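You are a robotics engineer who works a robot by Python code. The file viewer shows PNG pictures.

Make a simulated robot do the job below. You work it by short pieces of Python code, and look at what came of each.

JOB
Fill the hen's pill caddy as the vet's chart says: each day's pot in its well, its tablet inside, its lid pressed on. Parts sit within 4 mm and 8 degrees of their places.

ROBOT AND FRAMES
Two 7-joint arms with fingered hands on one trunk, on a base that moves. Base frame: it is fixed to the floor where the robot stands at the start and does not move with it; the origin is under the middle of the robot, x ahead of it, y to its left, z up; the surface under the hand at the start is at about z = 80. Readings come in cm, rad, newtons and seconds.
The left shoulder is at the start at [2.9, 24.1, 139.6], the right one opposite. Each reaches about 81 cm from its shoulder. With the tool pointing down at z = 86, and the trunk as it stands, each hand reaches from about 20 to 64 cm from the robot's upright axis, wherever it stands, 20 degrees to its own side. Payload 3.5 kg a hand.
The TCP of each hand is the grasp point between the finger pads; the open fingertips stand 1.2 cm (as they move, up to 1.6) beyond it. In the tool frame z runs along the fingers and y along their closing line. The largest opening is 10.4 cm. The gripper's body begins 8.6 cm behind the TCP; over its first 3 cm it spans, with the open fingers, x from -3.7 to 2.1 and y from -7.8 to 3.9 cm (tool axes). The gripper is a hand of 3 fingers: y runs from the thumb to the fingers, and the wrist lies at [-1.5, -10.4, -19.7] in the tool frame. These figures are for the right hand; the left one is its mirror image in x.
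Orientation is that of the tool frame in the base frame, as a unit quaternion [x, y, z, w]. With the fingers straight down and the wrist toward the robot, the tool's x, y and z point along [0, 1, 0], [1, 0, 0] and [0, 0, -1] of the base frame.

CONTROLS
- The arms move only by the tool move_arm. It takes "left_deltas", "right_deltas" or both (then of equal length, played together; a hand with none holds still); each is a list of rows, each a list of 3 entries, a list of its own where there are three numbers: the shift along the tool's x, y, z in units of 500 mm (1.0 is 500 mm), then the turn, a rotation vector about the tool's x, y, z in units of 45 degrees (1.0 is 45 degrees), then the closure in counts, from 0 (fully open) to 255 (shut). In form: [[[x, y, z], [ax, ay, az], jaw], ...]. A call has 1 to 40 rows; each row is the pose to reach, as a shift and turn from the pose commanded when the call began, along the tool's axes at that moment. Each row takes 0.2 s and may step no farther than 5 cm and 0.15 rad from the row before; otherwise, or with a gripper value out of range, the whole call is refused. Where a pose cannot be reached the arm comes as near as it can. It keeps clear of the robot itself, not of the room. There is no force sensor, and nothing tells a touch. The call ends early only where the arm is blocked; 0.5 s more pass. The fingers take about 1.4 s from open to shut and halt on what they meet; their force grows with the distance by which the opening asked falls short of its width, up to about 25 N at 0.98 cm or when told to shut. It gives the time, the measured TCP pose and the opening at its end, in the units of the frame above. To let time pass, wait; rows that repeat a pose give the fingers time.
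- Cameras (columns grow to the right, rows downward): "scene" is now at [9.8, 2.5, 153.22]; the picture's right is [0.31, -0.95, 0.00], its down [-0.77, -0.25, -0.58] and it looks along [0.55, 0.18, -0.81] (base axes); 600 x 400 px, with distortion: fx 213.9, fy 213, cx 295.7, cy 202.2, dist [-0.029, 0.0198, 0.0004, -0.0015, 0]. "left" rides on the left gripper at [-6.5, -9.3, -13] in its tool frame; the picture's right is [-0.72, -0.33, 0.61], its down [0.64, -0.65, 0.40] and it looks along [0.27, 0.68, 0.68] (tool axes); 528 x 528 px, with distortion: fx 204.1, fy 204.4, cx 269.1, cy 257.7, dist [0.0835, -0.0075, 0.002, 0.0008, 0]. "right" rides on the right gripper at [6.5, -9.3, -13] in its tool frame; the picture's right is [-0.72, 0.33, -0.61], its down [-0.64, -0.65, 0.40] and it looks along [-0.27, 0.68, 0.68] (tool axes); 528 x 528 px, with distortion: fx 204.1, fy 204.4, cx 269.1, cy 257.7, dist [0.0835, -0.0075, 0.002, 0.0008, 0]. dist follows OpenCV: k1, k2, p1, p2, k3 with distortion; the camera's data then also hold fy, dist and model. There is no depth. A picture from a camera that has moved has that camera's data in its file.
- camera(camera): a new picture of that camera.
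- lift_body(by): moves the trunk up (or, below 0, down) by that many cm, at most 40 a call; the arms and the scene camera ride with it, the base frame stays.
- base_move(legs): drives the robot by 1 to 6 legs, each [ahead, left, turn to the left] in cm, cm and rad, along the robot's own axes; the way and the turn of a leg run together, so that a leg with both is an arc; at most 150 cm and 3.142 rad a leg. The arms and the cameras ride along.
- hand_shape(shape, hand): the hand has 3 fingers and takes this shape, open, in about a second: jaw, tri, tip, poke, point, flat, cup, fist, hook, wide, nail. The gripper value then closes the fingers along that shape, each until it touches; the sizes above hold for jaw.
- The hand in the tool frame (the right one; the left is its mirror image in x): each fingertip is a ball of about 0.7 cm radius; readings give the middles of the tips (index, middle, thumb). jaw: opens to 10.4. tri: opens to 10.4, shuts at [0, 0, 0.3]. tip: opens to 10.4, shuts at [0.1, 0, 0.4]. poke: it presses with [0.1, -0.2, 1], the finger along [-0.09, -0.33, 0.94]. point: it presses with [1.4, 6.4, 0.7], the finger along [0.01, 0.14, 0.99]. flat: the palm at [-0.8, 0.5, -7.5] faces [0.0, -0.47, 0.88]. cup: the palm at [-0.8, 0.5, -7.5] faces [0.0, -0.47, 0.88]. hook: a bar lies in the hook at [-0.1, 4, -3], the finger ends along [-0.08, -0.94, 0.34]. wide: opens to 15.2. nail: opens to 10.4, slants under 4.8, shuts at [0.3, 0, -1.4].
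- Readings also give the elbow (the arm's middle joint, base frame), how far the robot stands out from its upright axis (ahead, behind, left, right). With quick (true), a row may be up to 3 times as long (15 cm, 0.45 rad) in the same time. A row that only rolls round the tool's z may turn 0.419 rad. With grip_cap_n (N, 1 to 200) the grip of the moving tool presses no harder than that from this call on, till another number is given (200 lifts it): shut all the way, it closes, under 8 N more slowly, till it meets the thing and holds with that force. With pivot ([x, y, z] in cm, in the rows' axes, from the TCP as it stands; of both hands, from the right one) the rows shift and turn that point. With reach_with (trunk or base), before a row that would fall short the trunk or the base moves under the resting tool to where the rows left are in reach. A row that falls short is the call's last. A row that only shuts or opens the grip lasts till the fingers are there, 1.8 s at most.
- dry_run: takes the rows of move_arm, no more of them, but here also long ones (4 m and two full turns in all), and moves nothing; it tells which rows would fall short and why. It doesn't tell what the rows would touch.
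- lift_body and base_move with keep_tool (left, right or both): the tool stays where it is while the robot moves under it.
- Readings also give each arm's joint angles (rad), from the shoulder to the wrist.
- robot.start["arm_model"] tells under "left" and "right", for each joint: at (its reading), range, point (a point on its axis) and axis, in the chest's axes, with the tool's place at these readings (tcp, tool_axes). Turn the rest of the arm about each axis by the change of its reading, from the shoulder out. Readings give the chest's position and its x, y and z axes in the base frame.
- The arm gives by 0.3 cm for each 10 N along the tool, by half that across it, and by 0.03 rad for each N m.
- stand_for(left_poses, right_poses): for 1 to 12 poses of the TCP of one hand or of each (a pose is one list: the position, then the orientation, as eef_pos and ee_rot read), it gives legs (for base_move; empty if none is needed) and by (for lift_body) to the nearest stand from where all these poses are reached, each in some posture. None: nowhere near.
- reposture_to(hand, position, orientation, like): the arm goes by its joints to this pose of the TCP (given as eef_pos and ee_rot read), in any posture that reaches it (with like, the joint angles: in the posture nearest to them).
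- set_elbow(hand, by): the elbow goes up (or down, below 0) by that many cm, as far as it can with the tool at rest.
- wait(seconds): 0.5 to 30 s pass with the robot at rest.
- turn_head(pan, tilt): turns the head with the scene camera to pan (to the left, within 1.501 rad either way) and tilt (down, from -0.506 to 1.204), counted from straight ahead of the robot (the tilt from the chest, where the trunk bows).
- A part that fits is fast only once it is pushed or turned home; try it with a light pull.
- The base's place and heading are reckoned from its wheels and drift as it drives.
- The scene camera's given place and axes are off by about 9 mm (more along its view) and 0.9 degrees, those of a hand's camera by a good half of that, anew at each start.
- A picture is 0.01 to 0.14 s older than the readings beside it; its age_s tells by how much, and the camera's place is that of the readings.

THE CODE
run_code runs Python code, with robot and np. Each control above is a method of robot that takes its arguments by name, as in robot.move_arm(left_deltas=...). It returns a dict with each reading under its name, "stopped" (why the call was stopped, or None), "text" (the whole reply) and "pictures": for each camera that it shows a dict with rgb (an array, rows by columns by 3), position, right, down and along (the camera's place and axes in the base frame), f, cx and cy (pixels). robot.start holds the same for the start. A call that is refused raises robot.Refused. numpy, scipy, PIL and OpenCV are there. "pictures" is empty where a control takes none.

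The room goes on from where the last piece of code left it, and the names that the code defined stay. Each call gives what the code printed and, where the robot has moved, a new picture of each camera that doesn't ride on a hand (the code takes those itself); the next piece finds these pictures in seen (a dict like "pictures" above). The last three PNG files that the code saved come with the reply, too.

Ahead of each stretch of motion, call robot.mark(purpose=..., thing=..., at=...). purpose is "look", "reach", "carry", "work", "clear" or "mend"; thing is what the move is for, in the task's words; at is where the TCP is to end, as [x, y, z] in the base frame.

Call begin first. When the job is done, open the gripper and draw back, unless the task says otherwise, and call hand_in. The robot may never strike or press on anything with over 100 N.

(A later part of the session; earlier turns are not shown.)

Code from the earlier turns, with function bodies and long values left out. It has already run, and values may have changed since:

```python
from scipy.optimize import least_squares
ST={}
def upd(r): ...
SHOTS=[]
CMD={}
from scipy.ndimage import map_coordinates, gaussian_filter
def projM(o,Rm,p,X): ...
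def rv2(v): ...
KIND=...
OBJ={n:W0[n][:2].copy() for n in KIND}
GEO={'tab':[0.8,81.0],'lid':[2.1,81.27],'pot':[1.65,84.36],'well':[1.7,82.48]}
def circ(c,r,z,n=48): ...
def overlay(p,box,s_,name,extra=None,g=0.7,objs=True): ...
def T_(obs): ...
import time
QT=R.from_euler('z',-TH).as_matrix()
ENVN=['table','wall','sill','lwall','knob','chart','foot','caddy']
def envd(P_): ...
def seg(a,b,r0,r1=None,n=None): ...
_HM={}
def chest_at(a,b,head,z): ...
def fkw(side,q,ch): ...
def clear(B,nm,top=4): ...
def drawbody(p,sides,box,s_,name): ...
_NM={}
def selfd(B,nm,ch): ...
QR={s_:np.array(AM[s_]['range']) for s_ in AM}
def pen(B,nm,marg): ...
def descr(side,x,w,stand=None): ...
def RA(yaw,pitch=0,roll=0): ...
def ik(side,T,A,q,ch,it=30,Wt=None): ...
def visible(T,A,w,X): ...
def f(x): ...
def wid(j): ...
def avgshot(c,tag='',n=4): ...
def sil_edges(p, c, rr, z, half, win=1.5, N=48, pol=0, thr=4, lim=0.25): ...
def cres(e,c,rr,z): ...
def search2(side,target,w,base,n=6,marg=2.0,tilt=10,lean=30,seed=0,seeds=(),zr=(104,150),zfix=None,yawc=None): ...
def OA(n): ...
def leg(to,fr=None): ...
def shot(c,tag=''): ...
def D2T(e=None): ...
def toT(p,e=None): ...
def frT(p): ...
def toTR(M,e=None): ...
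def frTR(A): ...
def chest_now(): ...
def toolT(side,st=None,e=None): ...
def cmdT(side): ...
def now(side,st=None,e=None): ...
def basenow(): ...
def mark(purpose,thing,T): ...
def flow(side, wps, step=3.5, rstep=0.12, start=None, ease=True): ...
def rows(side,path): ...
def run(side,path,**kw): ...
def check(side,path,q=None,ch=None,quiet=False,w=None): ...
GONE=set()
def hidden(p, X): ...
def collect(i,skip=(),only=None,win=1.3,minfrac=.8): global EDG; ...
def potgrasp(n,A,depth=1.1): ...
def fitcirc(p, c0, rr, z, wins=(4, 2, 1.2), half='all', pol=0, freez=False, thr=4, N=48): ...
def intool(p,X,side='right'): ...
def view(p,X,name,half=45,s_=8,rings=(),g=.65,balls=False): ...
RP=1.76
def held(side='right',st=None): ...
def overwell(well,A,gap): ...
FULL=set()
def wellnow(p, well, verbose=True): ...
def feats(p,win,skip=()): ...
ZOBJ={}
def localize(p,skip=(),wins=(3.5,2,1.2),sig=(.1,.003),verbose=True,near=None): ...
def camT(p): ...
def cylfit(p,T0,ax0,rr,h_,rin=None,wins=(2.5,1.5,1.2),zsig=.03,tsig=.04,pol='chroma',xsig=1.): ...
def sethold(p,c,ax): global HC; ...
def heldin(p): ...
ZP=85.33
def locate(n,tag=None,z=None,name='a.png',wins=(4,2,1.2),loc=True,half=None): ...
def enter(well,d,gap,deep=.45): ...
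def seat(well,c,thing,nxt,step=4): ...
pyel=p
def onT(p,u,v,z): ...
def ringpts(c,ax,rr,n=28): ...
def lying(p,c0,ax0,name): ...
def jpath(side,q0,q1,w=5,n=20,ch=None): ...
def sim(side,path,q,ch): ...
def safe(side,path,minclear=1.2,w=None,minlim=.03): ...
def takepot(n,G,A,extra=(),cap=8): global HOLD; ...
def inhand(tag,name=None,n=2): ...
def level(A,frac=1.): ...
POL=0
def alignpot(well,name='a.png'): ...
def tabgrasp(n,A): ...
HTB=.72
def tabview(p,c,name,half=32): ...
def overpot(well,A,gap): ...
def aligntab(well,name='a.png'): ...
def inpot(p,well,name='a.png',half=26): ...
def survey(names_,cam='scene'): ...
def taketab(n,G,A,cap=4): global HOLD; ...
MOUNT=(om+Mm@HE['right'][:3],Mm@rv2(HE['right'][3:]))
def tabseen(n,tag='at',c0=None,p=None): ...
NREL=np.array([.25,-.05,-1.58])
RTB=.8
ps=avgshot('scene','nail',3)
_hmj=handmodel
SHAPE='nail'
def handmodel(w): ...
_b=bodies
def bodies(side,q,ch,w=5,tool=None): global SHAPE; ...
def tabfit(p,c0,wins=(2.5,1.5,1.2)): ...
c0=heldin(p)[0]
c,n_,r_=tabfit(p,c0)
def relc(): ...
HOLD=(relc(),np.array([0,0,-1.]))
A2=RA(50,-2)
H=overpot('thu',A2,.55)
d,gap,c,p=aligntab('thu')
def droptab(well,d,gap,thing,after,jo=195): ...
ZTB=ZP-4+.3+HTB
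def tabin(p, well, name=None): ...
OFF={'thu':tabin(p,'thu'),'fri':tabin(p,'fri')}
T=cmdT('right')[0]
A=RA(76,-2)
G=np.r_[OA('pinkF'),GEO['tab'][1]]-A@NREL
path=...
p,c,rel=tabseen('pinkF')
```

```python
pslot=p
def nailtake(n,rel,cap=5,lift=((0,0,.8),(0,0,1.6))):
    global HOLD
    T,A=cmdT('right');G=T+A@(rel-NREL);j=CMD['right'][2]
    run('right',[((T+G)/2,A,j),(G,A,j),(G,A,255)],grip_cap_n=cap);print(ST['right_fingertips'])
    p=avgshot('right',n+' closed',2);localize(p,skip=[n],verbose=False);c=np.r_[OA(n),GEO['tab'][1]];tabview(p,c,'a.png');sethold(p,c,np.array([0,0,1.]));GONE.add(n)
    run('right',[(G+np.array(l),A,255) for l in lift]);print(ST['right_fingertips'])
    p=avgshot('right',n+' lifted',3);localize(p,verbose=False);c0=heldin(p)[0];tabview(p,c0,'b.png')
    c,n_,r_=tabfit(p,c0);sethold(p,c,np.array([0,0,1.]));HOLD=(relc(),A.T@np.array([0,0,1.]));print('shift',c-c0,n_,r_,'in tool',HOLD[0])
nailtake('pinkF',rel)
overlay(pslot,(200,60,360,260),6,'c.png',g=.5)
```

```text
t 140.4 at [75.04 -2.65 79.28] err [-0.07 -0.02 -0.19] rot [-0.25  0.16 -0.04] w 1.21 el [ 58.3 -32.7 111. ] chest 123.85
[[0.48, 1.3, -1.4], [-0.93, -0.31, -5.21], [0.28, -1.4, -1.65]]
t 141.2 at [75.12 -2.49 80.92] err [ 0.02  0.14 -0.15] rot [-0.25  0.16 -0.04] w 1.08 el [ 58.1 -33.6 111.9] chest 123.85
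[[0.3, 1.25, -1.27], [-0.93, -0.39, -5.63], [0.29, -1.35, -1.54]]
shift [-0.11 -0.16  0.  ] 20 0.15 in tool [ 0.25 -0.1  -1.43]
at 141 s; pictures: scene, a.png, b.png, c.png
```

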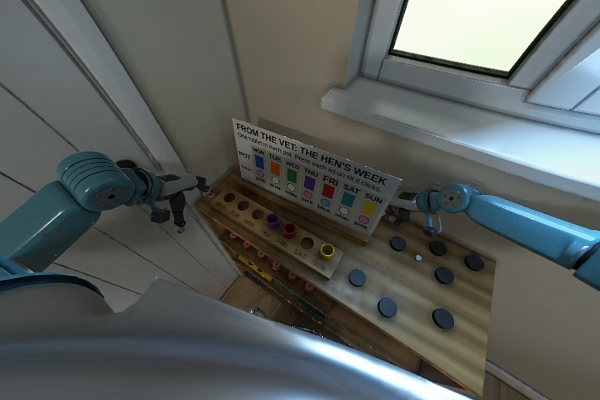

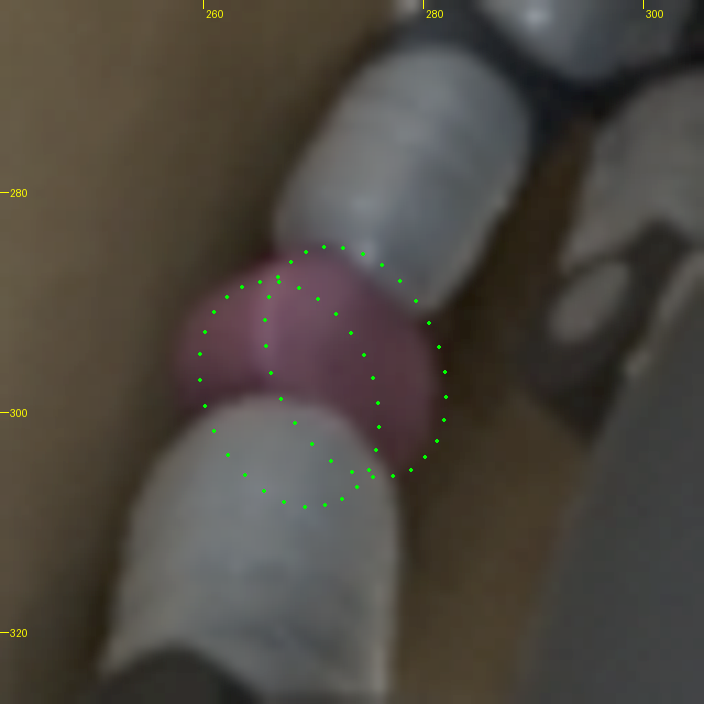

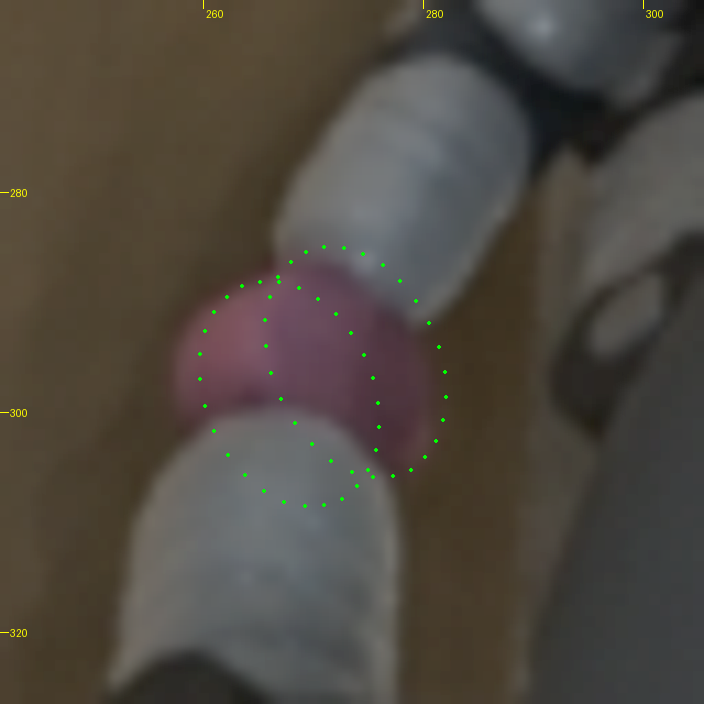

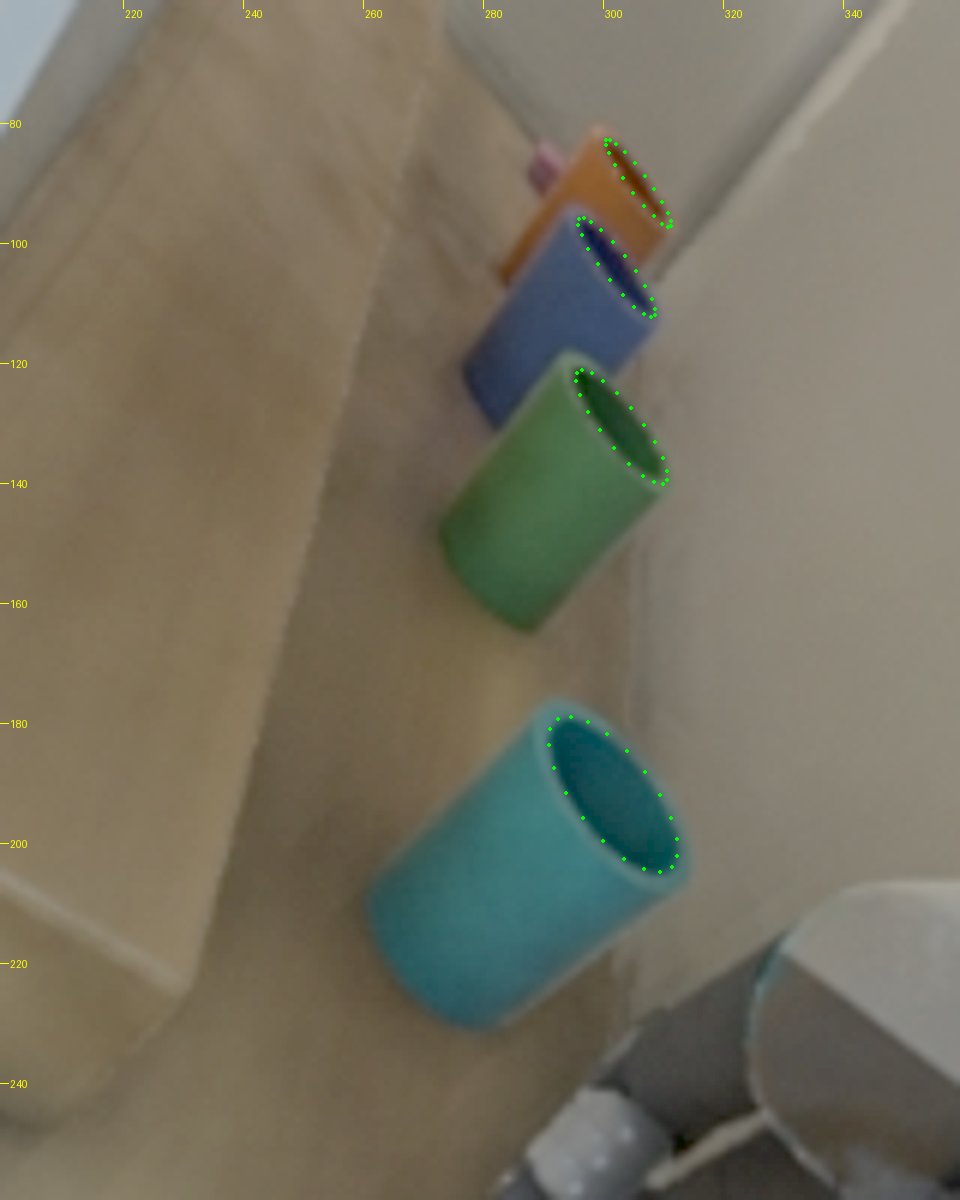

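```python
T,A=cmdT('right');A2=RA(60,-2);H=overpot('sun',A2,.65)+[0,-.1,0]
path=flow('right',[([73,-6.5,82.2],A,255),([64,-10,84.5],A,255),([55.5,-3,86.6],RA(66,-2),255),(H+[0,-1.2,.8],A2,255),(H,A2,255)],step=3.2);safe('right',path,w=1.1)
mark('carry','pink tablet',overpot('sun',A2,.15));run('right',path)
d,gap,c,p=aligntab('sun')
```

```text
13 rows; [('middle-wall', (2.0, 0)), ('wrist-wall', (2.1, 0)), ('palm-wall', (2.1, 0)), ('flange-wall', (2.1, 0))] lim 0.27 (4, 8) ikerr 0.0 self 6.8 q [ 1.    0.46 -1.57  2.05  0.38 -1.13  0.92] el [ 55.2 -30.8 106. ]
t 144.2 at [53.93  7.18 85.13] err [ 0.01  0.17 -0.15] rot [-0.32  0.16  0.  ] w 1.08 el [ 55.1 -30.8 105.5] chest 123.89
ds [ 0.12 -0.15  0.04] moved [-0.04  0.02  0.  ] 22 0.24 pot [53.63  7.11] (array([53.65,  7.15, 85.33]), 12, 0.11) corr [-0.04 -0.04] gap 0.63 1.08
at 144 s; pictures: scene, a.png
```

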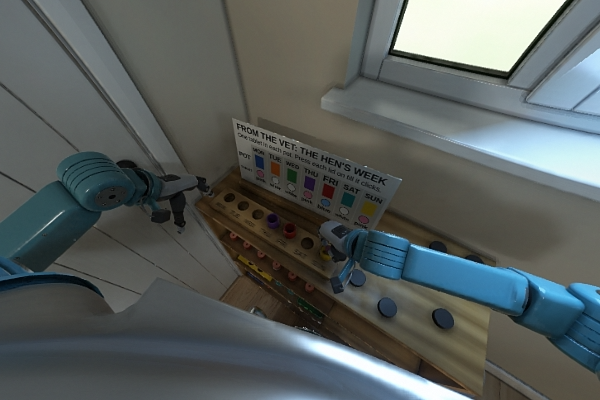

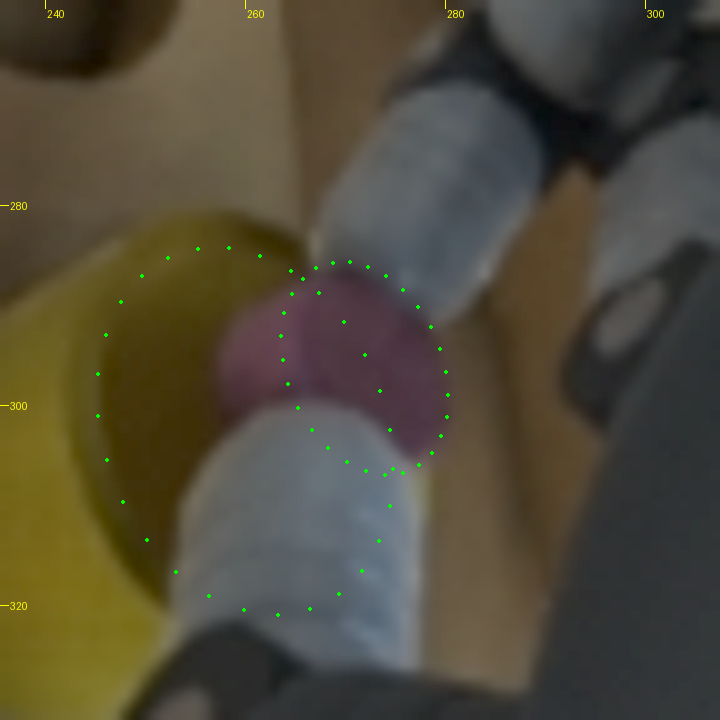

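```python
droptab('sun',d,gap,'pink tablet',[([56,13,94],RA(80),185)])
p=avgshot('right','sun inside',6);localize(p,near=OA('sun'),verbose=False);OFF['sun']=tabin(p,'sun','a.png')
```

```text
t 146.3 at [53.91  7.2  84.54] err [ 0.03  0.23 -0.22] rot [-0.18  0.23  0.12] w 2.42 el [ 54.7 -30.7 105.4] chest 123.88
5 rows; [('middle-chart', (6.7, 4)), ('palm-chart', (7.0, 4)), ('middle-foot', (7.7, 0)), ('flange-chart', (7.7, 4))] lim 0.43 (4, 1) ikerr 0.0 self 7.7 q [ 1.29  0.32 -1.48  1.87  0.94 -1.05  0.46] el [ 59.2 -25.3 112.8]
t 147.7 at [56.14 13.28 93.81] err [ 0.14  0.28 -0.19] rot [-0.44  0.18 -0.14] w 2.8 el [ 59.1 -24.7 112.6] chest 123.97
sun tablet offset [-0.22  0.26] = 0.34 match 0.86 view 15
at 148 s; pictures: scene, a.png
```

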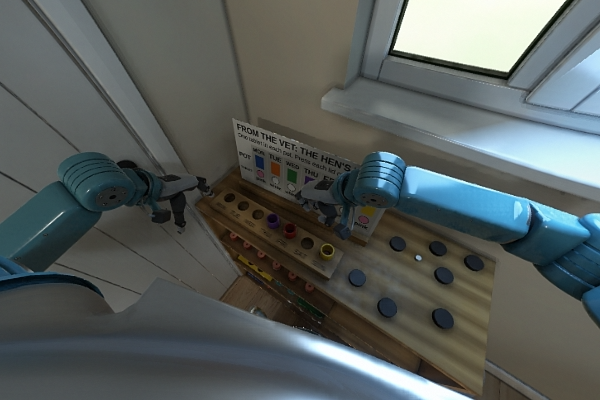

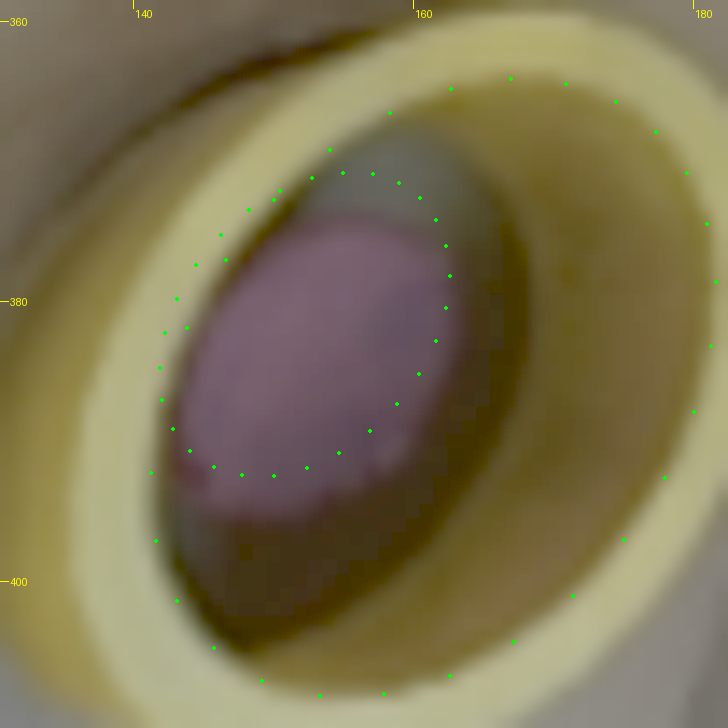

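```python
def tabin(p,well,name=None):
    n='p_'+well;o,M=camT(p);f_=fitcirc(p,OA(n),GEO['pot'][0],ZP,wins=(2,1.2));c=f_[0][:2] if f_ else OA(n)
    g=np.arange(-1.45,1.46,.05);XX,YY=np.meshgrid(g,g);X=np.c_[XX.ravel()+c[0],YY.ravel()+c[1],np.full(XX.size,ZTB)]
    d=X-o;Xr=o+d*((ZP-o[2])/d[:,2])[:,None];Xf=o+d*((ZTB-HTB-o[2])/d[:,2])[:,None]
    k=(np.linalg.norm(Xr[:,:2]-c,axis=1)<1.28)&(np.linalg.norm(Xf[:,:2]-c,axis=1)<1.33)
    uv=projM(o,M,p,X[k]);I=np.stack([map_coordinates(p['g'][...,j],[uv[:,1],uv[:,0]],order=1) for j in range(3)],1);I-=I.mean(0);U=np.linalg.svd(I,full_matrices=False)[0]
    Pk=X[k,:2]-c;best=(-9,None)
    for dx in np.arange(-.68,.71,.04):
        for dy in np.arange(-.68,.71,.04):
            if dx*dx+dy*dy>.47: continue
            m=np.clip((RTB-np.linalg.norm(Pk-[dx,dy],axis=1))/.15+.5,0,1)
            if m.std()>.1:
                m=m-m.mean();cc=np.linalg.norm(U.T@m)/np.linalg.norm(m)
                if cc>best[0]: best=(cc,np.array([dx,dy]))
    ang=np.degrees(np.arctan2(np.linalg.norm(o[:2]-c),o[2]-ZP));print(well,'tablet offset',best[1],'=',round(float(np.linalg.norm(best[1])),2),'match',round(best[0],2),'view',round(ang))
    if name: view(p,np.r_[c,ZP-1.5],name,half=26,s_=14,g=.45,rings=[(c,GEO['pot'][0],ZP),(c+best[1],RTB,ZTB)])
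    return best[1]
OFF['sun']=tabin(p,'sun');q_=[q for q in SHOTS if q['tag']=='thu inside'][0];OFF['thu']=tabin(q_,'thu');OFF['fri']=tabin(q_,'fri');tabin([q for q in SHOTS if q['tag']=='fri inside'][0],'fri')
for n in('teal','green','bluepot','orange'):
    print(n,OA(n),fitcirc(pslot,OA(n),*GEO['pot'],wins=(1.5,1.2)),fitcirc(pyel,OA(n),*GEO['pot'],wins=(1.5,1.2)))
SHAPE='jaw'
def angles(A): return np.degrees([np.arctan2(A[1,1],A[0,1]),np.arcsin(A[2,1]),np.arcsin(A[2,0])])
def slotpath(T,A,bend=-9,up=2.7):
    # from the grasp outward: up, then along the strip
    Ts=[T,T+[0,0,up]];n=max(2,int((T[1]-bend)/5)+1)
    for b in np.linspace(T[1],bend,n+1)[1:]: Ts.append(np.array([T[0]-.6*min(1,(T[1]-b)/8),b,T[2]+up]))
    return Ts
def costA(x,tg,base,marg=2.2,show=False):
    q=x[:7];ch=chest_at(19.8,*base);T,A,_,_=fkw('right',q,ch);r=[(T-tg)*3];an=angles(A)
    r.append([max(0,abs(an[1])-8)*.5,max(0,abs(an[2])-24)*.5,an[1]*.02,an[2]*.02]);w=99
    for k,Tk in enumerate(slotpath(tg,A)):
        q,e=ik('right',Tk+(T-tg),A,q,ch,it=4);B,nm,_,_,pts=bodies('right',q,ch,5.)
        D=envd(B[:,:3])-B[:,3:];D[np.isin(nm,['tip','index','middle','thumb']),0]+=3;big=np.isin(nm,['forearm','elbow','upper']);D=D-big[:,None]*.8
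        r.append(np.maximum(0,marg-D.min(0))*1.5);r.append([max(0,3-selfd(B,nm,ch).min())*.6,e*100,max(0,.3-abs(q[5]))*6])
        r.append(np.maximum(0,.25-np.minimum(q-QR['right'][:,0],QR['right'][:,1]-q))*8)
        if show and k in(0,1) or show and Tk[1]<-8.9: print('   ',Tk.round(1),q,'el',pts[3].round(0),[(a+'-'+b,d) for (a,b),d in clear(B[~np.isin(nm,['tip'])],nm[~np.isin(nm,['tip'])],3)])
    if show: print('   angles',an.round(0))
    return np.concatenate(r)
t0=time.time();tgs={n:np.r_[OA(n),83.1] for n in('teal','green','bluepot')}
res={}
for seed in([-.28,1.05,.54,2.09,-1.86,.89,2.42],[-.28,1.05,.54,2.09,1.28,-.89,-.72]):
    so=least_squares(lambda x:costA(x,tgs['bluepot'],x[7:]),np.r_[seed,-12,80,110],x_scale=np.r_[np.ones(7),30,50,30],bounds=(np.r_[[-3]*7,-35,30,106],np.r_[[3]*7,15,100,140]),max_nfev=25,ftol=1e-3)
    print(round(so.cost,2),so.x[7:],time.time()-t0);costA(so.x,tgs['bluepot'],so.x[7:],show=True);res[len(res)]=so.x
```

```text
sun tablet offset [-0.08  0.08] = 0.11 match 0.96 view 15
thu tablet offset [-0.52 -0.24] = 0.57 match 0.98 view 21
fri tablet offset [-0.12 -0.12] = 0.17 match 0.97 view 15
fri tablet offset [-0.08 -0.08] = 0.11 match 0.94 view 19
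teal [74.49  7.55] (array([74.5 ,  7.49, 84.16]), 48, 0.01) (array([74.52,  7.46, 84.16]), 48, 0.09)
green [74.1  20.86] (array([74.01, 20.9 , 84.16]), 48, 0.15) (array([74.04, 20.85, 84.16]), 48, 0.11)
bluepot [73.52 29.74] (array([73.51, 29.74, 84.16]), 48, 0.19) (array([73.57, 29.72, 84.16]), 46, 0.22)
orange [74.03 38.37] (array([73.97, 38.35, 84.16]), 47, 0.24) (array([73.85, 38.44, 84.16]), 23, 0.15)
12.07 [-13.96  82.85 108.92] 5.8622965812683105
    [73.5 29.7 83.1] [-0.02  0.96  0.42  1.91 -1.98  0.98  2.39] el [ 70. -12.  92.] [('wrist-wall', 1.6), ('thumb-table', 2.3), ('cam-chart', 2.4)]
    [73.5 29.7 85.8] [ 0.    1.    0.46  1.94 -1.96  1.03  2.43] el [ 71. -12.  93.] [('wrist-wall', 1.7), ('cam-chart', 2.1), ('elbow-wall', 2.1)]
    [72.9 -9.  85.8] [-0.76  0.15  1.64  2.11 -1.22  1.55  1.53] el [ 49. -33.  92.] [('wrist-wall', 1.9), ('flange-wall', 3.0), ('wrist-sill', 3.5)]
   angles [121.   9. -27.]
12.88 [-12.62  83.17 109.35] 12.652249336242676
    [73.5 29.7 83.1] [-0.14  0.98  0.49  1.94  1.18 -0.93 -0.72] el [ 70. -13.  93.] [('wrist-wall', 1.6), ('thumb-table', 2.3), ('cam-chart', 2.3)]
    [73.5 29.7 85.8] [-0.13  1.02  0.54  1.97  1.21 -0.98 -0.68] el [ 71. -12.  94.] [('wrist-wall', 1.7), ('cam-chart', 1.9), ('elbow-wall', 1.9)]
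    [72.9 -9.  85.8] [-0.81  0.12  1.63  2.08  1.96 -1.53 -1.66] el [ 48. -32.  93.] [('wrist-wall', 1.9), ('flange-wall', 3.0), ('wrist-sill', 3.4)]
   angles [120.   9. -26.]
at 148 s; pictures: none, as the robot has not moved
```

```python
for n,c_ in dict(teal=(74.5,7.48),green=(74.03,20.87),bluepot=(73.53,29.73),orange=(73.97,38.37)).items(): OBJ[n]=(QT.T@np.r_[c_,0])[:2]
def minclear(path,q,ch,w=5.,top=4):
    worst={};lim=9;sd=99;q6=9
    for p_,M_,j in path:
        q,e=ik('right',p_,M_,q,ch,it=6);B,nm,_,_,pts=bodies('right',q,ch,w)
        D=envd(B[:,:3])-B[:,3:];f=np.isin(nm,['tip','index','middle','thumb']);D[f,0]+=5;D[f,7]+=5
        for k in np.argsort(D.min(0))[:3]:
            key=nm[D[:,k].argmin()]+'-'+ENVN[k];worst[key]=min(worst.get(key,99),round(float(D[:,k].min()),2))
        lim=min(lim,np.minimum(q-QR['right'][:,0],QR['right'][:,1]-q).min());sd=min(sd,selfd(B,nm,ch).min());q6=min(q6,abs(q[5]))
    return sorted([(d,str(k)) for k,d in worst.items()])[:top],round(lim,2),round(sd,1),round(q6,2),q,pts[3]
ch=chest_now();q0=np.array(ST['right_joint angles']);out=[]
for yaw in(85,95,105,115):
    for le in(-8,-14,-20):
        for pit in(0,-6):
            A=RA(yaw,pit,le);G=potgrasp('teal',A,1.3)
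            path=flow('right',[([56,0,90],RA(82),130),([63,-10,87],RA((yaw+82)/2,pit,le/2),130),([G[0]-1.2,-7,G[2]+2.8],A,130),(G+[-.2,-3,2.7],A,130),(G+[0,0,2.6],A,130),(G,A,130)],step=5)
            m=minclear(path,q0,ch);out.append((m[0][0][0],yaw,le,pit,angles(A).round(0),m))
out.sort(key=lambda a:-a[0])
for o_ in out[:5]: print(o_[1:])
```

```text
(105, -20, -6, array([105.,   6., -20.]), ([(1.99, 'palm-chart'), (2.22, 'flange-chart'), (2.34, 'forearm-sill'), (2.76, 'index-foot')], np.float64(0.33), np.float64(10.1), np.float64(0.45), array([ 1.24,  0.4 , -1.63,  1.18,  1.8 , -0.48, -1.19]), array([ 58.58, -28.08, 111.42])))
(95, -14, -6, array([ 95.,   6., -14.]), ([(1.88, 'flange-chart'), (1.94, 'forearm-sill'), (2.14, 'wrist-chart'), (2.55, 'palm-chart')], np.float64(0.33), np.float64(9.9), np.float64(0.47), array([ 1.26,  0.38, -1.66,  1.19,  1.66, -0.47, -0.85]), array([ 58.81, -27.67, 111.9 ])))
(95, -8, -6, array([95.,  6., -8.]), ([(1.15, 'forearm-sill'), (1.18, 'wrist-wall'), (1.36, 'wrist-sill'), (2.52, 'cam-chart')], np.float64(0.34), np.float64(9.8), np.float64(0.51), array([ 1.24,  0.34, -1.59,  1.07,  1.84, -0.61, -1.01]), array([ 58.66, -26.36, 111.48])))
(105, -14, -6, array([105.,   6., -14.]), ([(1.04, 'wrist-wall'), (1.28, 'forearm-sill'), (1.43, 'wrist-sill'), (2.72, 'index-chart')], np.float64(0.34), np.float64(9.9), np.float64(0.52), array([ 1.23,  0.34, -1.57,  1.06,  1.91, -0.63, -1.28]), array([ 58.52, -26.54, 111.18])))
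(85, -8, -6, array([85.,  6., -8.]), ([(0.99, 'cam-chart'), (1.82, 'forearm-sill'), (2.95, 'palm-chart'), (3.22, 'thumb-foot')], np.float64(0.33), np.float64(9.9), np.float64(0.49), array([ 1.26,  0.38, -1.64,  1.19,  1.53, -0.49, -0.55]), array([ 58.76, -27.47, 111.78])))
at 148 s; pictures: none, as the robot has not moved
```

```python
def potgrasp(n,A,depth=1.3):
    c=np.r_[OA(n),GEO['pot'][1]-depth];return c-A@np.array([-.12,0,.37])
A=RA(104,-6,-19);G=potgrasp('teal',A)
mark('reach','teal pot',G)
upd(robot.hand_shape(shape='jaw',hand='right'));SHAPE='jaw';CMD['right'][2]=0
path=flow('right',[([56,-1,90.5],RA(82),130),([63,-10,87],RA(93,-6,-10),130),([G[0]-1.2,-7,G[2]+2.7],A,130)],step=4);safe('right',path,w=5.5)
run('right',path);print(ST['right_joint angles'],clear(*now('right')[:2]))
p=avgshot('right','slot mouth',3);localize(p);ps=avgshot('scene','slot mouth',2)
overlay(p,(130,100,380,350),4,'a.png',g=.55);drawbody(ps,['right'],(330,130,600,300),4,'b.png')
path=flow('right',[(G+[-.2,-3,2.65],A,130),(G+[0,0,2.6],A,130)],step=3);safe('right',path,w=5.2);check('right',path+[(G,A,130)],w=5.2);
```

```text
11 rows; [('wrist-sill', (3.0, 10)), ('index-chart', (3.2, 9)), ('forearm-sill', (3.2, 10)), ('middle-chart', (3.4, 8))] lim 0.31 (4, 4) ikerr 0.0 self 9.7 q [ 1.23  0.85 -1.59  1.56  1.88 -0.54 -1.3 ] el [ 55.6 -41.  114.1]
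t 151.7 at [73.14 -6.68 85.62] err [ 0.06  0.32 -0.24] rot [-0.47  0.32  0.16] w 5.13 el [ 55.6 -40.6 113.6] chest 123.87
[1.199, 0.834, -1.541, 1.548, 1.836, -0.569, -1.274] [(('wrist', 'sill'), 3.0), (('forearm', 'sill'), 3.3), (('index', 'chart'), 3.7), (('tip', 'foot'), 3.8)]
loc [-0.16 -0.11 -0.02  0.32  0.23  0.1 ] ['lidA 0.69', 'lidD 0.21', 'p_fri 0.16', 'p_thu 0.13', 'p_sun 0.55']
6 rows; [('index-chart', (2.0, 1)), ('palm-chart', (2.0, 2)), ('flange-chart', (2.2, 5)), ('forearm-sill', (2.3, 4))] lim 0.83 (2, 5) ikerr 0.0 self 10.9 q [ 1.28  0.42 -1.6   1.25  1.72 -0.53 -1.06] el [ 59.  -28.8 112.5]
7 rows; [('index-chart', (2.0, 1)), ('palm-chart', (2.0, 2)), ('flange-chart', (2.2, 5)), ('forearm-sill', (2.3, 4))] lim 0.79 (2, 6) ikerr 0.0 self 10.5 q [ 1.22  0.39 -1.58  1.18  1.75 -0.52 -1.15] el [ 58.4 -28.  110.9]
at 152 s; pictures: scene, a.png, b.png
```

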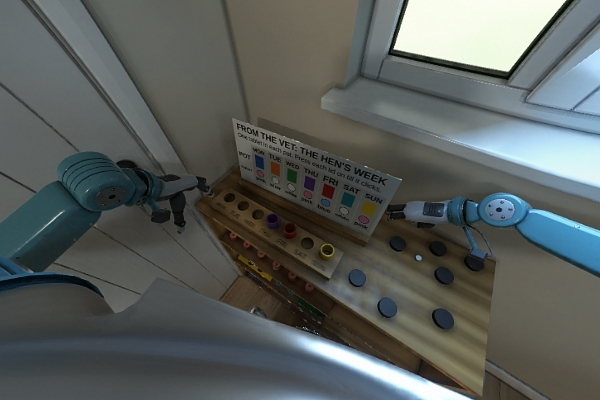

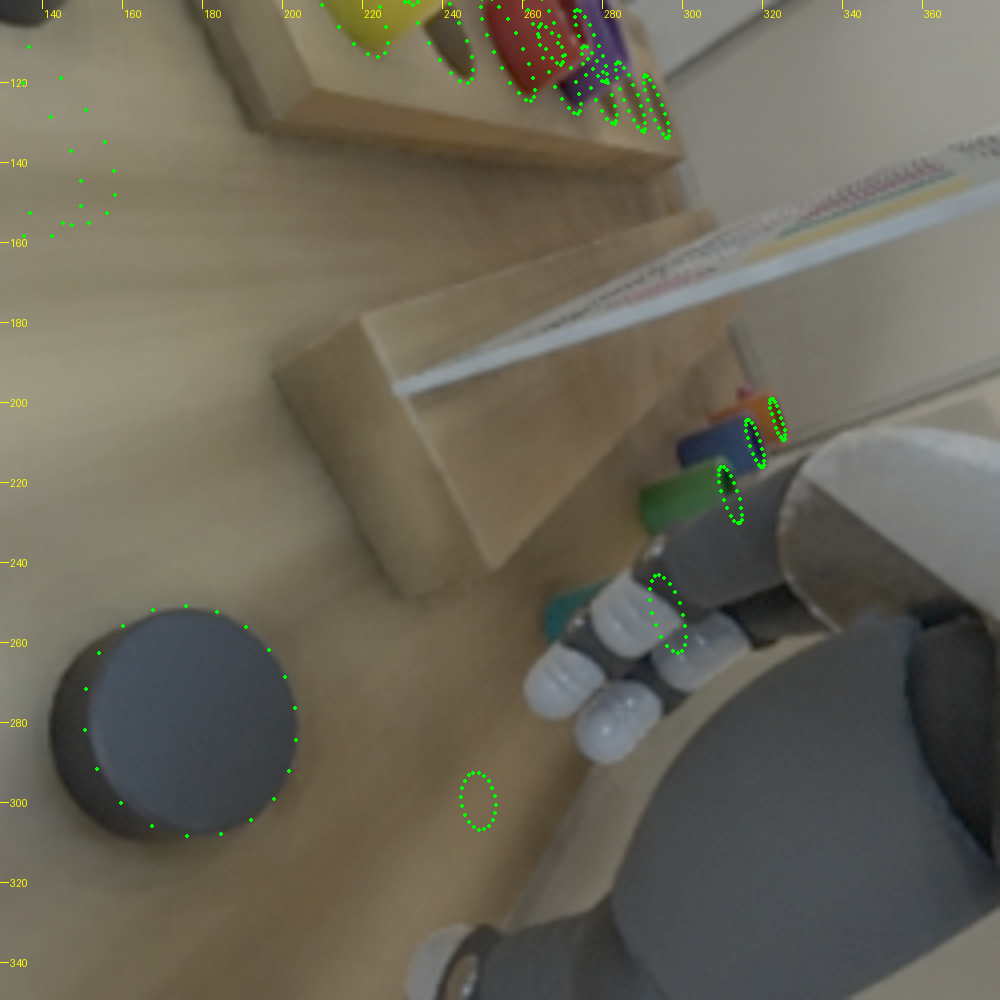

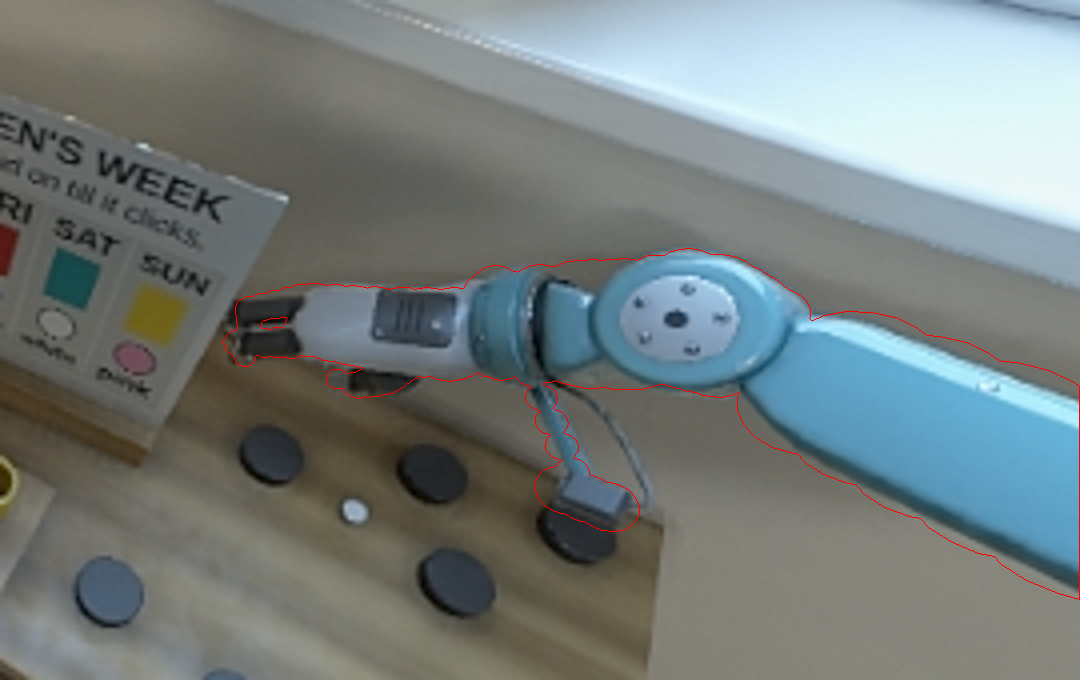

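```python
def potseen(n,name='a.png',loc=True):
    p=avgshot('right','pre '+n,3)
    f_=fitcirc(p,OA(n),*GEO['pot'],wins=(4,2,1.2));o,M=camT(p)
    rel=MOUNT[0]+MOUNT[1]@(M.T@(f_[0]-o));T,A=cmdT('right');X=T+A@rel
    print(n,'seen',f_,'map',OA(n),'top in cmd coords',X);view(p,f_[0]-[0,0,1],name,half=50,s_=8,rings=[(f_[0],*GEO['pot'])]);return p,X
path=flow('right',[(G+[-.2,-4,3.0],A,130),(G+[0,-.25,2.9],A,130)],step=3);safe('right',path,w=5.2)
run('right',path);print(clear(*now('right')[:2]))
p,X=potseen('teal')
```

```text
6 rows; [('index-chart', (2.0, 1)), ('forearm-sill', (2.0, 4)), ('palm-chart', (2.1, 1)), ('flange-chart', (2.3, 5))] lim 0.84 (2, 5) ikerr 0.0 self 11.1 q [ 1.28  0.44 -1.6   1.27  1.71 -0.54 -1.05] el [ 59.1 -29.1 112.7]
t 153.3 at [74.39  7.47 85.81] err [ 0.11  0.33 -0.25] rot [-0.35 -0.01  0.15] w 5.13 el [ 59.1 -28.6 112.9] chest 123.92
[(('forearm', 'sill'), 2.0), (('flange', 'chart'), 2.2), (('wrist', 'chart'), 2.5), (('wrist', 'wall'), 2.7)]
teal seen (array([74.61,  7.45, 84.16]), 39, 0.08) map [74.5   7.48] top in cmd coords [74.55  7.32 84.36]
at 153 s; pictures: scene, a.png
```

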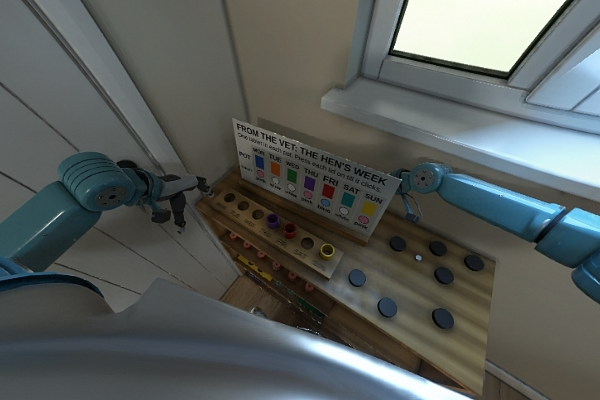

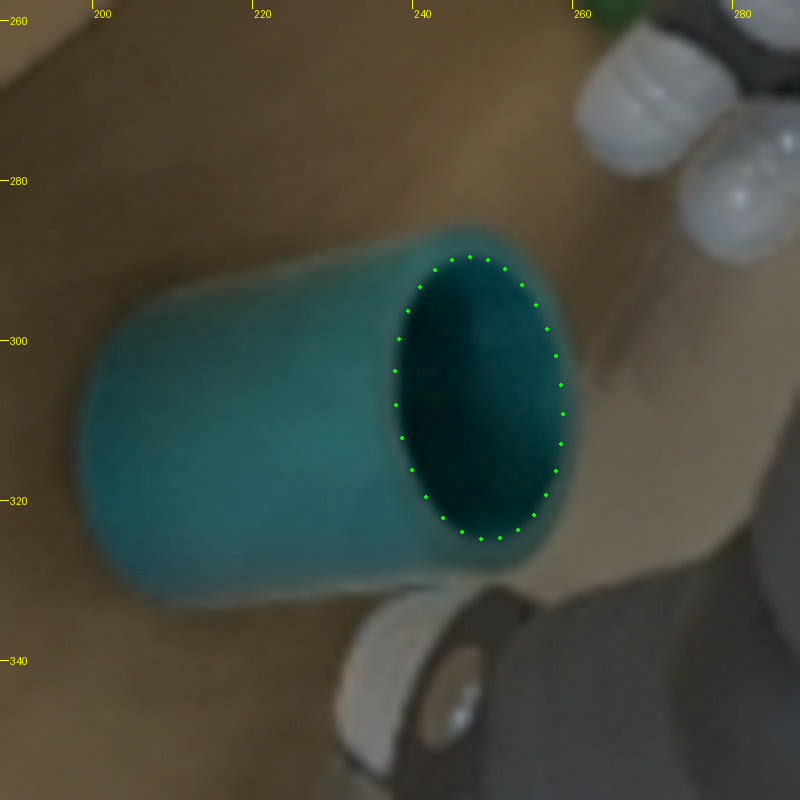

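```python
def takepot(n,G,A,cap=8):
    global HOLD
    j=CMD['right'][2]
    run('right',flow('right',[(G,A,j)],step=1.4)+[(G,A,255)],grip_cap_n=cap)
    GONE.add(n);p=avgshot('right',n+' closed',3)
    # the camera's height from the pot standing on the table: use both readings
    c,ax,info=cylfit(p,np.r_[OA(n),GEO['pot'][1]],np.array([0,0,1.]),RP,4.0,GEO['pot'][0],wins=(3.5,2,1.2),pol=POL);sethold(p,c,ax)
    HOLD=(relc(),MOUNT[1]@HC[1]);T_,A_=toolT('right')
    print('pot',c,'map',OA(n),'tilt',np.degrees(ax[:2]),info,'in tool',HOLD[0],'by tcp reading',A_.T@(c-T_),ST['right_fingertips'])
    view(p,c-1.5*ax,'b.png',half=45,rings=[(c[:2],GEO['pot'][0],c[2]),((c-4*ax)[:2],RP,(c-4*ax)[2])]);return p
def inhand(tag,name='c.png',n=2):
    global HOLD
    p=avgshot('right',tag,n);c0,ax0=heldin(p);c,ax,info=cylfit(p,c0,ax0,RP,4.0,GEO['pot'][0],wins=(3,2,1.2),pol=POL);A=cmdT('right')[1]
    print(tag,'shift in tool',A.T@(c-c0),'tilt',np.degrees(ax[:2]),info,ST['right_gripper_width'])
    view(p,c-1.5*ax,name,half=45,rings=[(c[:2],GEO['pot'][0],c[2]),((c-4*ax)[:2],RP,(c-4*ax)[2])])
    sethold(p,c,ax);HOLD=(relc(),MOUNT[1]@HC[1]);return p,c,ax
PCOL=None;POL='chroma'
X=np.array([74.52,7.32,84.33]);G=X-[0,0,1.3]-A@np.array([-.12,0,.37])
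takepot('teal',G,A)
assert 2.5<ST['right_gripper_width']<3.4
path=flow('right',[(G+[0,-.5,.7],A,255),(G+[-.2,-6,1],A,255),([G[0]-1,-7,G[2]+1.6],A,255)],step=2.6);safe('right',path,w=3)
mark('carry','teal pot',np.r_[OA('sat'),84]);run('right',path)
p,c,ax=inhand('teal out')
```

```text
t 155.9 at [74.36  7.39 83.19] err [ 0.06  0.15 -0.15] rot [-0.23 -0.    0.17] w 2.81 el [ 58.4 -27.8 111. ] chest 123.92
pot [74.59  7.36 84.18] map [74.5   7.48] tilt [0.45 0.5 ] {1: (7, -0.02), 2: (20, -0.08), 3: (7, 0.0), 4: (24, -0.09)} in tool [-0.54 -0.05 -0.93] by tcp reading [-0.52  0.02 -0.88] [[0.57, 1.99, 0.41], [-1.14, 2.06, 0.43], [0.02, -2.41, 0.25]]
7 rows; [('palm-chart', (2.5, 2)), ('index-chart', (2.6, 3)), ('wrist-wall', (2.8, 0)), ('flange-chart', (2.8, 0))] lim 0.84 (2, 0) ikerr 0.0 self 11.1 q [ 1.17  0.83 -1.53  1.53  1.86 -0.56 -1.32] el [ 55.4 -40.7 113.1]
t 157.8 at [73.36 -6.96 84.75] err [ 0.06  0.04 -0.19] rot [-0.23 -0.12  0.16] w 2.75 el [ 55.7 -40.6 113. ] chest 123.84
teal out shift in tool [ 0.   -0.12 -0.03] tilt [ 1.09 -0.48] {1: (6, -0.08), 2: (20, 0.0), 3: (8, -0.02), 4: (20, -0.05)} 2.75
at 158 s; pictures: scene, b.png, c.png
```

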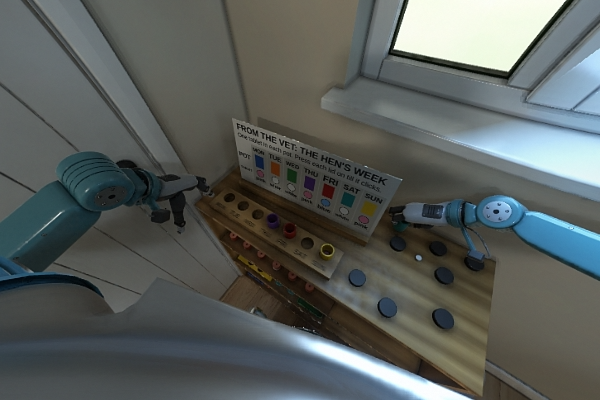

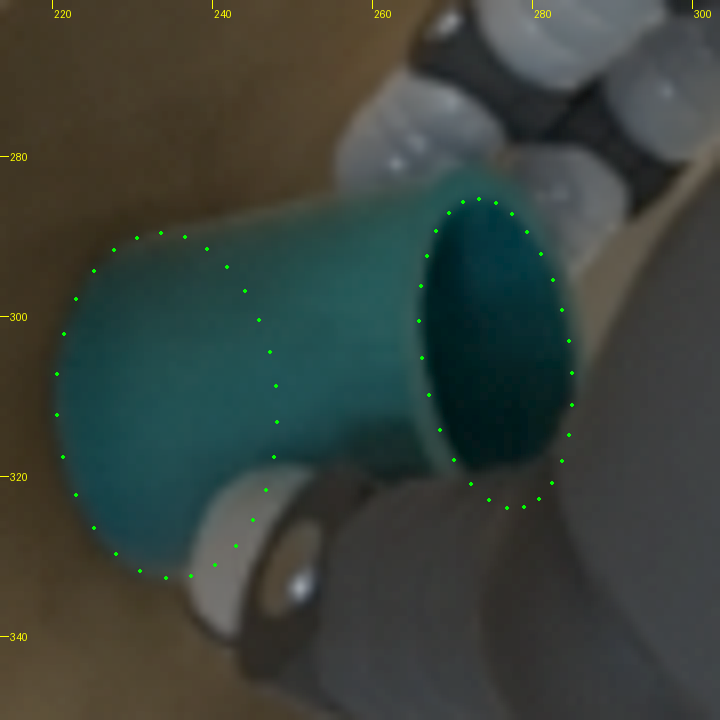

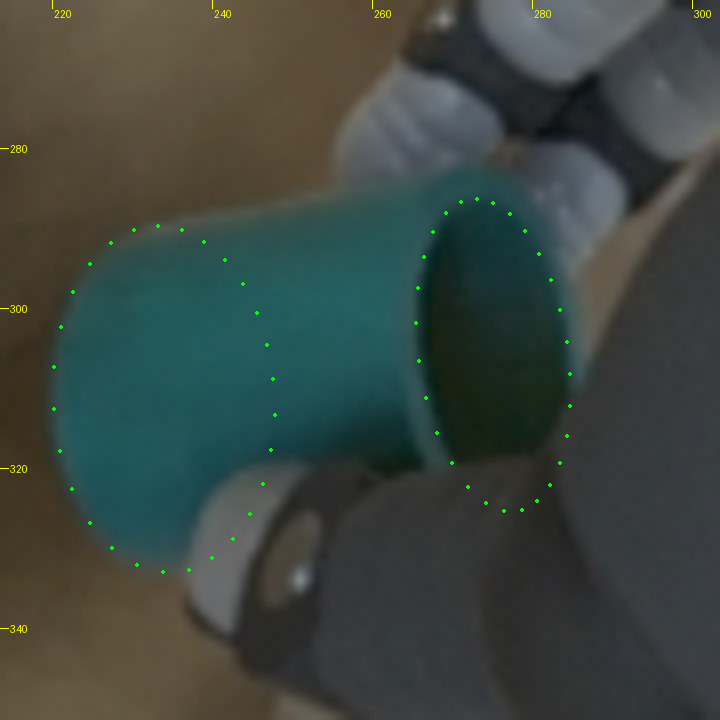

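```python
def yawed(A,deg): return rv2([0,0,np.radians(deg)])@A
T,A=cmdT('right');A2=yawed(A,35-104);H=overwell('sat',A2,.55)+[-.08,-.05,0]
path=flow('right',[([68,-9.5,86.4],yawed(A,-8),255),([59,-6,88.3],yawed(A,-35),255),([54,4,89.5],yawed(A,-62),255),(H+[0,-.3,3.2],A2,255),(H+[0,0,2],A2,255),(H,A2,255)],step=3.2);safe('right',path,w=3)
run('right',path)
POL=0;d,gap,c,ax,p=alignpot('sat');POL='chroma';c2,ax2,_=cylfit(p,*heldin(p),RP,4.0,GEO['pot'][0],pol='chroma');print('chroma corr',OA('sat')-(c2-4*ax2)[:2],np.degrees(ax2[:2]))
```

```text
15 rows; [('middle-chart', (3.4, 3)), ('index-chart', (3.8, 2)), ('forearm-sill', (4.5, 0)), ('wrist-sill', (4.6, 0))] lim 0.14 (4, 7) ikerr 0.0 self 2.1 q [ 0.71 -0.08 -1.43  1.7  -0.22 -1.76  0.94] el [ 46.3 -16.7  99.3]
t 161.2 at [53.51 13.58 85.8 ] err [-0.06  0.21 -0.14] rot [-0.57  0.04  0.11] w 2.8 el [ 48.7 -16.1 101. ] chest 123.85
ds [ 0.03 -0.06  0.04] moved [-0.06  0.06 -0.  ] tilt [-0.88  0.26] {1: (6, 0.02), 2: (18, 0.03), 3: (10, 0.3), 4: (22, -0.0)} top [53.42 13.24 86.88] corr [ 0.06 -0.03] by top [ 0.12 -0.05] gap 0.43
chroma corr [ 0.05 -0.06] [-1.08 -0.21]
at 161 s; pictures: scene, a.png
```

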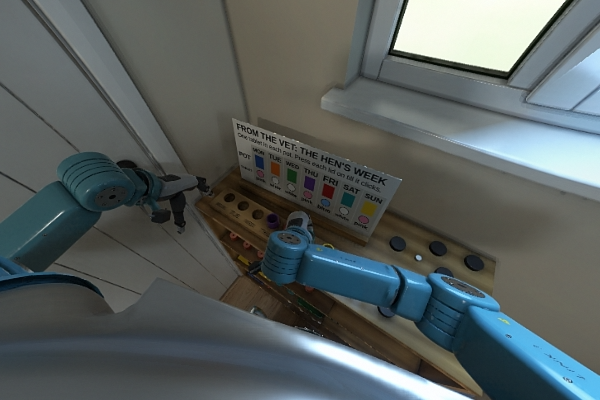

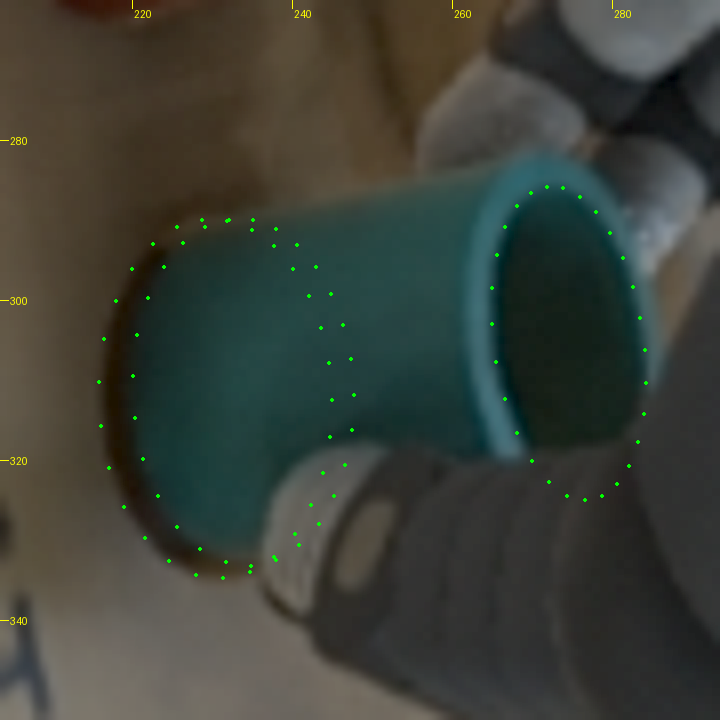

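```python
sethold(p,c,ax);POL=0
d,gap,c,ax,p=enter('sat',[.07,-.04],gap,deep=.5)
o,M=camT(p);mv=np.linalg.norm(c-heldin(p)[0]);print('in-hand move',mv)
assert mv<.15 and gap<-.3
def seat(well,c,thing,nxt,jo=158):
    T,A=cmdT('right');d=np.clip((OA(well)-c[:2])*.7,-.1,.1);T=T+[d[0],d[1],ZP-c[2]-.08]
    run('right',[((T+cmdT('right')[0])/2,A,255),(T,A,255)])
    mark('clear',thing,T+nxt)
    run('right',[(T,A,jo)]+flow('right',[(T+[0,0,2.8],A,jo-5),(T+nxt,A,135)],step=2.4,start=(T,A,jo)))
    GONE.add(well);FULL.add(well)
    p=avgshot('right',well+' placed');localize(p,skip=[well],near=OA(well),verbose=False)
    f_=fitcirc(p,OA(well),GEO['pot'][0],ZP);print('placed',f_,fitcirc(p,OA(well),GEO['pot'][0],ZP,freez=True),'well',OA(well))
    n='p_'+well;KIND[n]='pot';OBJ[n]=(QT.T@f_[0])[:2];ZOBJ[n]=ZP
    view(p,np.r_[OA(well),84],'b.png',half=60,s_=6,rings=[(OA(well),*GEO['well']),(OA(well),GEO['pot'][0],ZP)])
seat('sat',c,'teal pot',np.array([1,-2,5]))
```

```text
t 162.3 at [53.67 13.53 84.98] err [ 0.03  0.19 -0.03] rot [-0.28  0.14  0.29] w 2.86 el [ 48.2 -16.  100.6] chest 123.86
ds [-0.04 -0.09  0.16] moved [ 0.13 -0.02  0.  ] tilt [-3.71 -0.79] {1: (5, -0.08), 2: (19, -0.07), 3: (8, 0.07), 4: (14, -0.16)} top [53.55 13.1  86.2 ] corr [-0.27  0.04] by top [-0.01  0.09] gap -0.24
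in-hand move 0.12882074417049486
Traceback (most recent call last):
  File "code84", line 5, in <module>
    assert mv<.15 and gap<-.3
           ^^^^^^^^^^^^^^^^^^
AssertionError
at 162 s; pictures: scene, a.png
```

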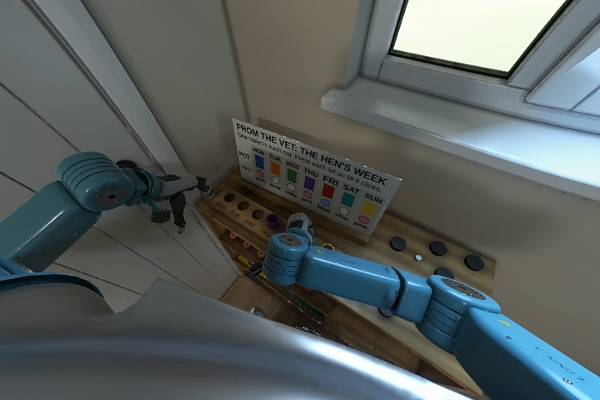

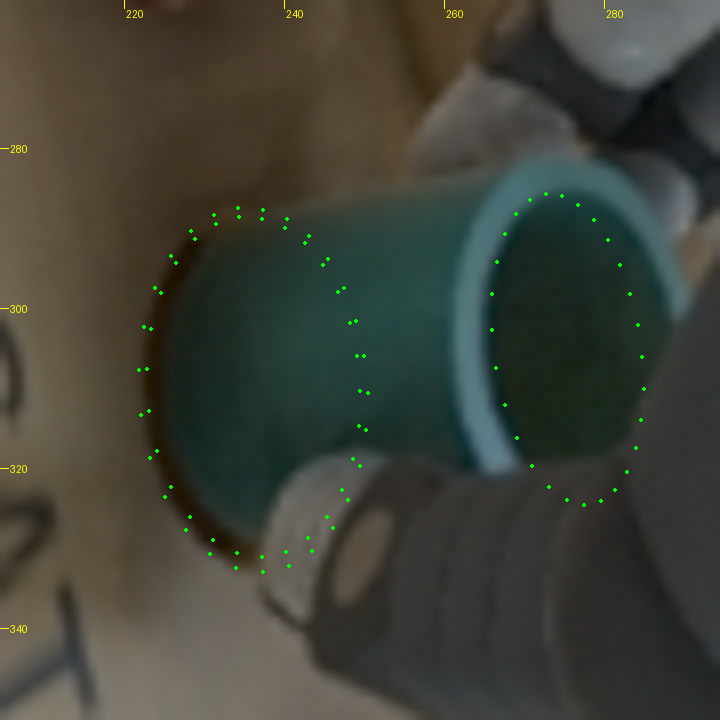

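```python
c0,ax0=heldin(p);o,M=camT(p);best=[]
for tl in(5,10,15):
    v=(o-c0)*[1,1,0];v/=np.linalg.norm(v);ax1=ax0+v*np.tan(np.radians(tl));ax1/=np.linalg.norm(ax1)
    for pol in('chroma',0):
        c,ax,info=cylfit(p,c0+[0,0,.25],ax1,RP,4.0,GEO['pot'][0],pol=pol,wins=(3,2,1.2),tsig=.2,zsig=.3);best.append((sum(v_[0] for v_ in info.values()),c,ax,info));print(tl,pol,c,np.degrees(ax[:2]),c-4*ax,info)
_,c,ax,info=max(best,key=lambda a:a[0])
ex=np.concatenate([ringpts(c,ax,RP),ringpts(c-4*ax,ax,RP),ringpts(c,ax,1.43),circ(OA('sat'),*GEO['well'],n=28)])@QT
overlay(p,(210,265,305,345),10,'a.png',extra=ex,objs=False,g=.55);print(OA('sat'))
```

```text
5 chroma [53.19 13.15 86.54] [-10.59  -0.2 ] [53.93 13.16 82.61] {1: (5, -0.13), 2: (19, 0.01), 3: (9, -0.02), 4: (19, -0.01)}
5 0 [52.67 13.21 86.83] [-8.87 -0.19] [53.29 13.22 82.87] {1: (5, -0.12), 2: (19, -0.16), 3: (7, 0.17), 4: (19, -0.02)}
10 chroma [53.19 13.15 86.54] [-10.61  -0.17] [53.93 13.16 82.61] {1: (5, -0.12), 2: (19, -0.02), 3: (9, -0.03), 4: (19, -0.01)}
10 0 [53.19 13.15 86.54] [-10.5   -0.12] [53.92 13.16 82.61] {1: (5, -0.14), 2: (16, -0.03), 3: (8, 0.36), 4: (19, 0.0)}
15 chroma [53.19 13.15 86.54] [-10.59  -0.16] [53.93 13.16 82.61] {1: (5, -0.09), 2: (19, 0.03), 3: (9, -0.08), 4: (19, -0.0)}
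15 0 [53.19 13.15 86.54] [-10.52  -0.14] [53.92 13.16 82.61] {1: (5, -0.18), 2: (18, -0.02), 3: (8, 0.34), 4: (19, 0.02)}
[53.54 13.19]
at 162 s; pictures: a.png
```

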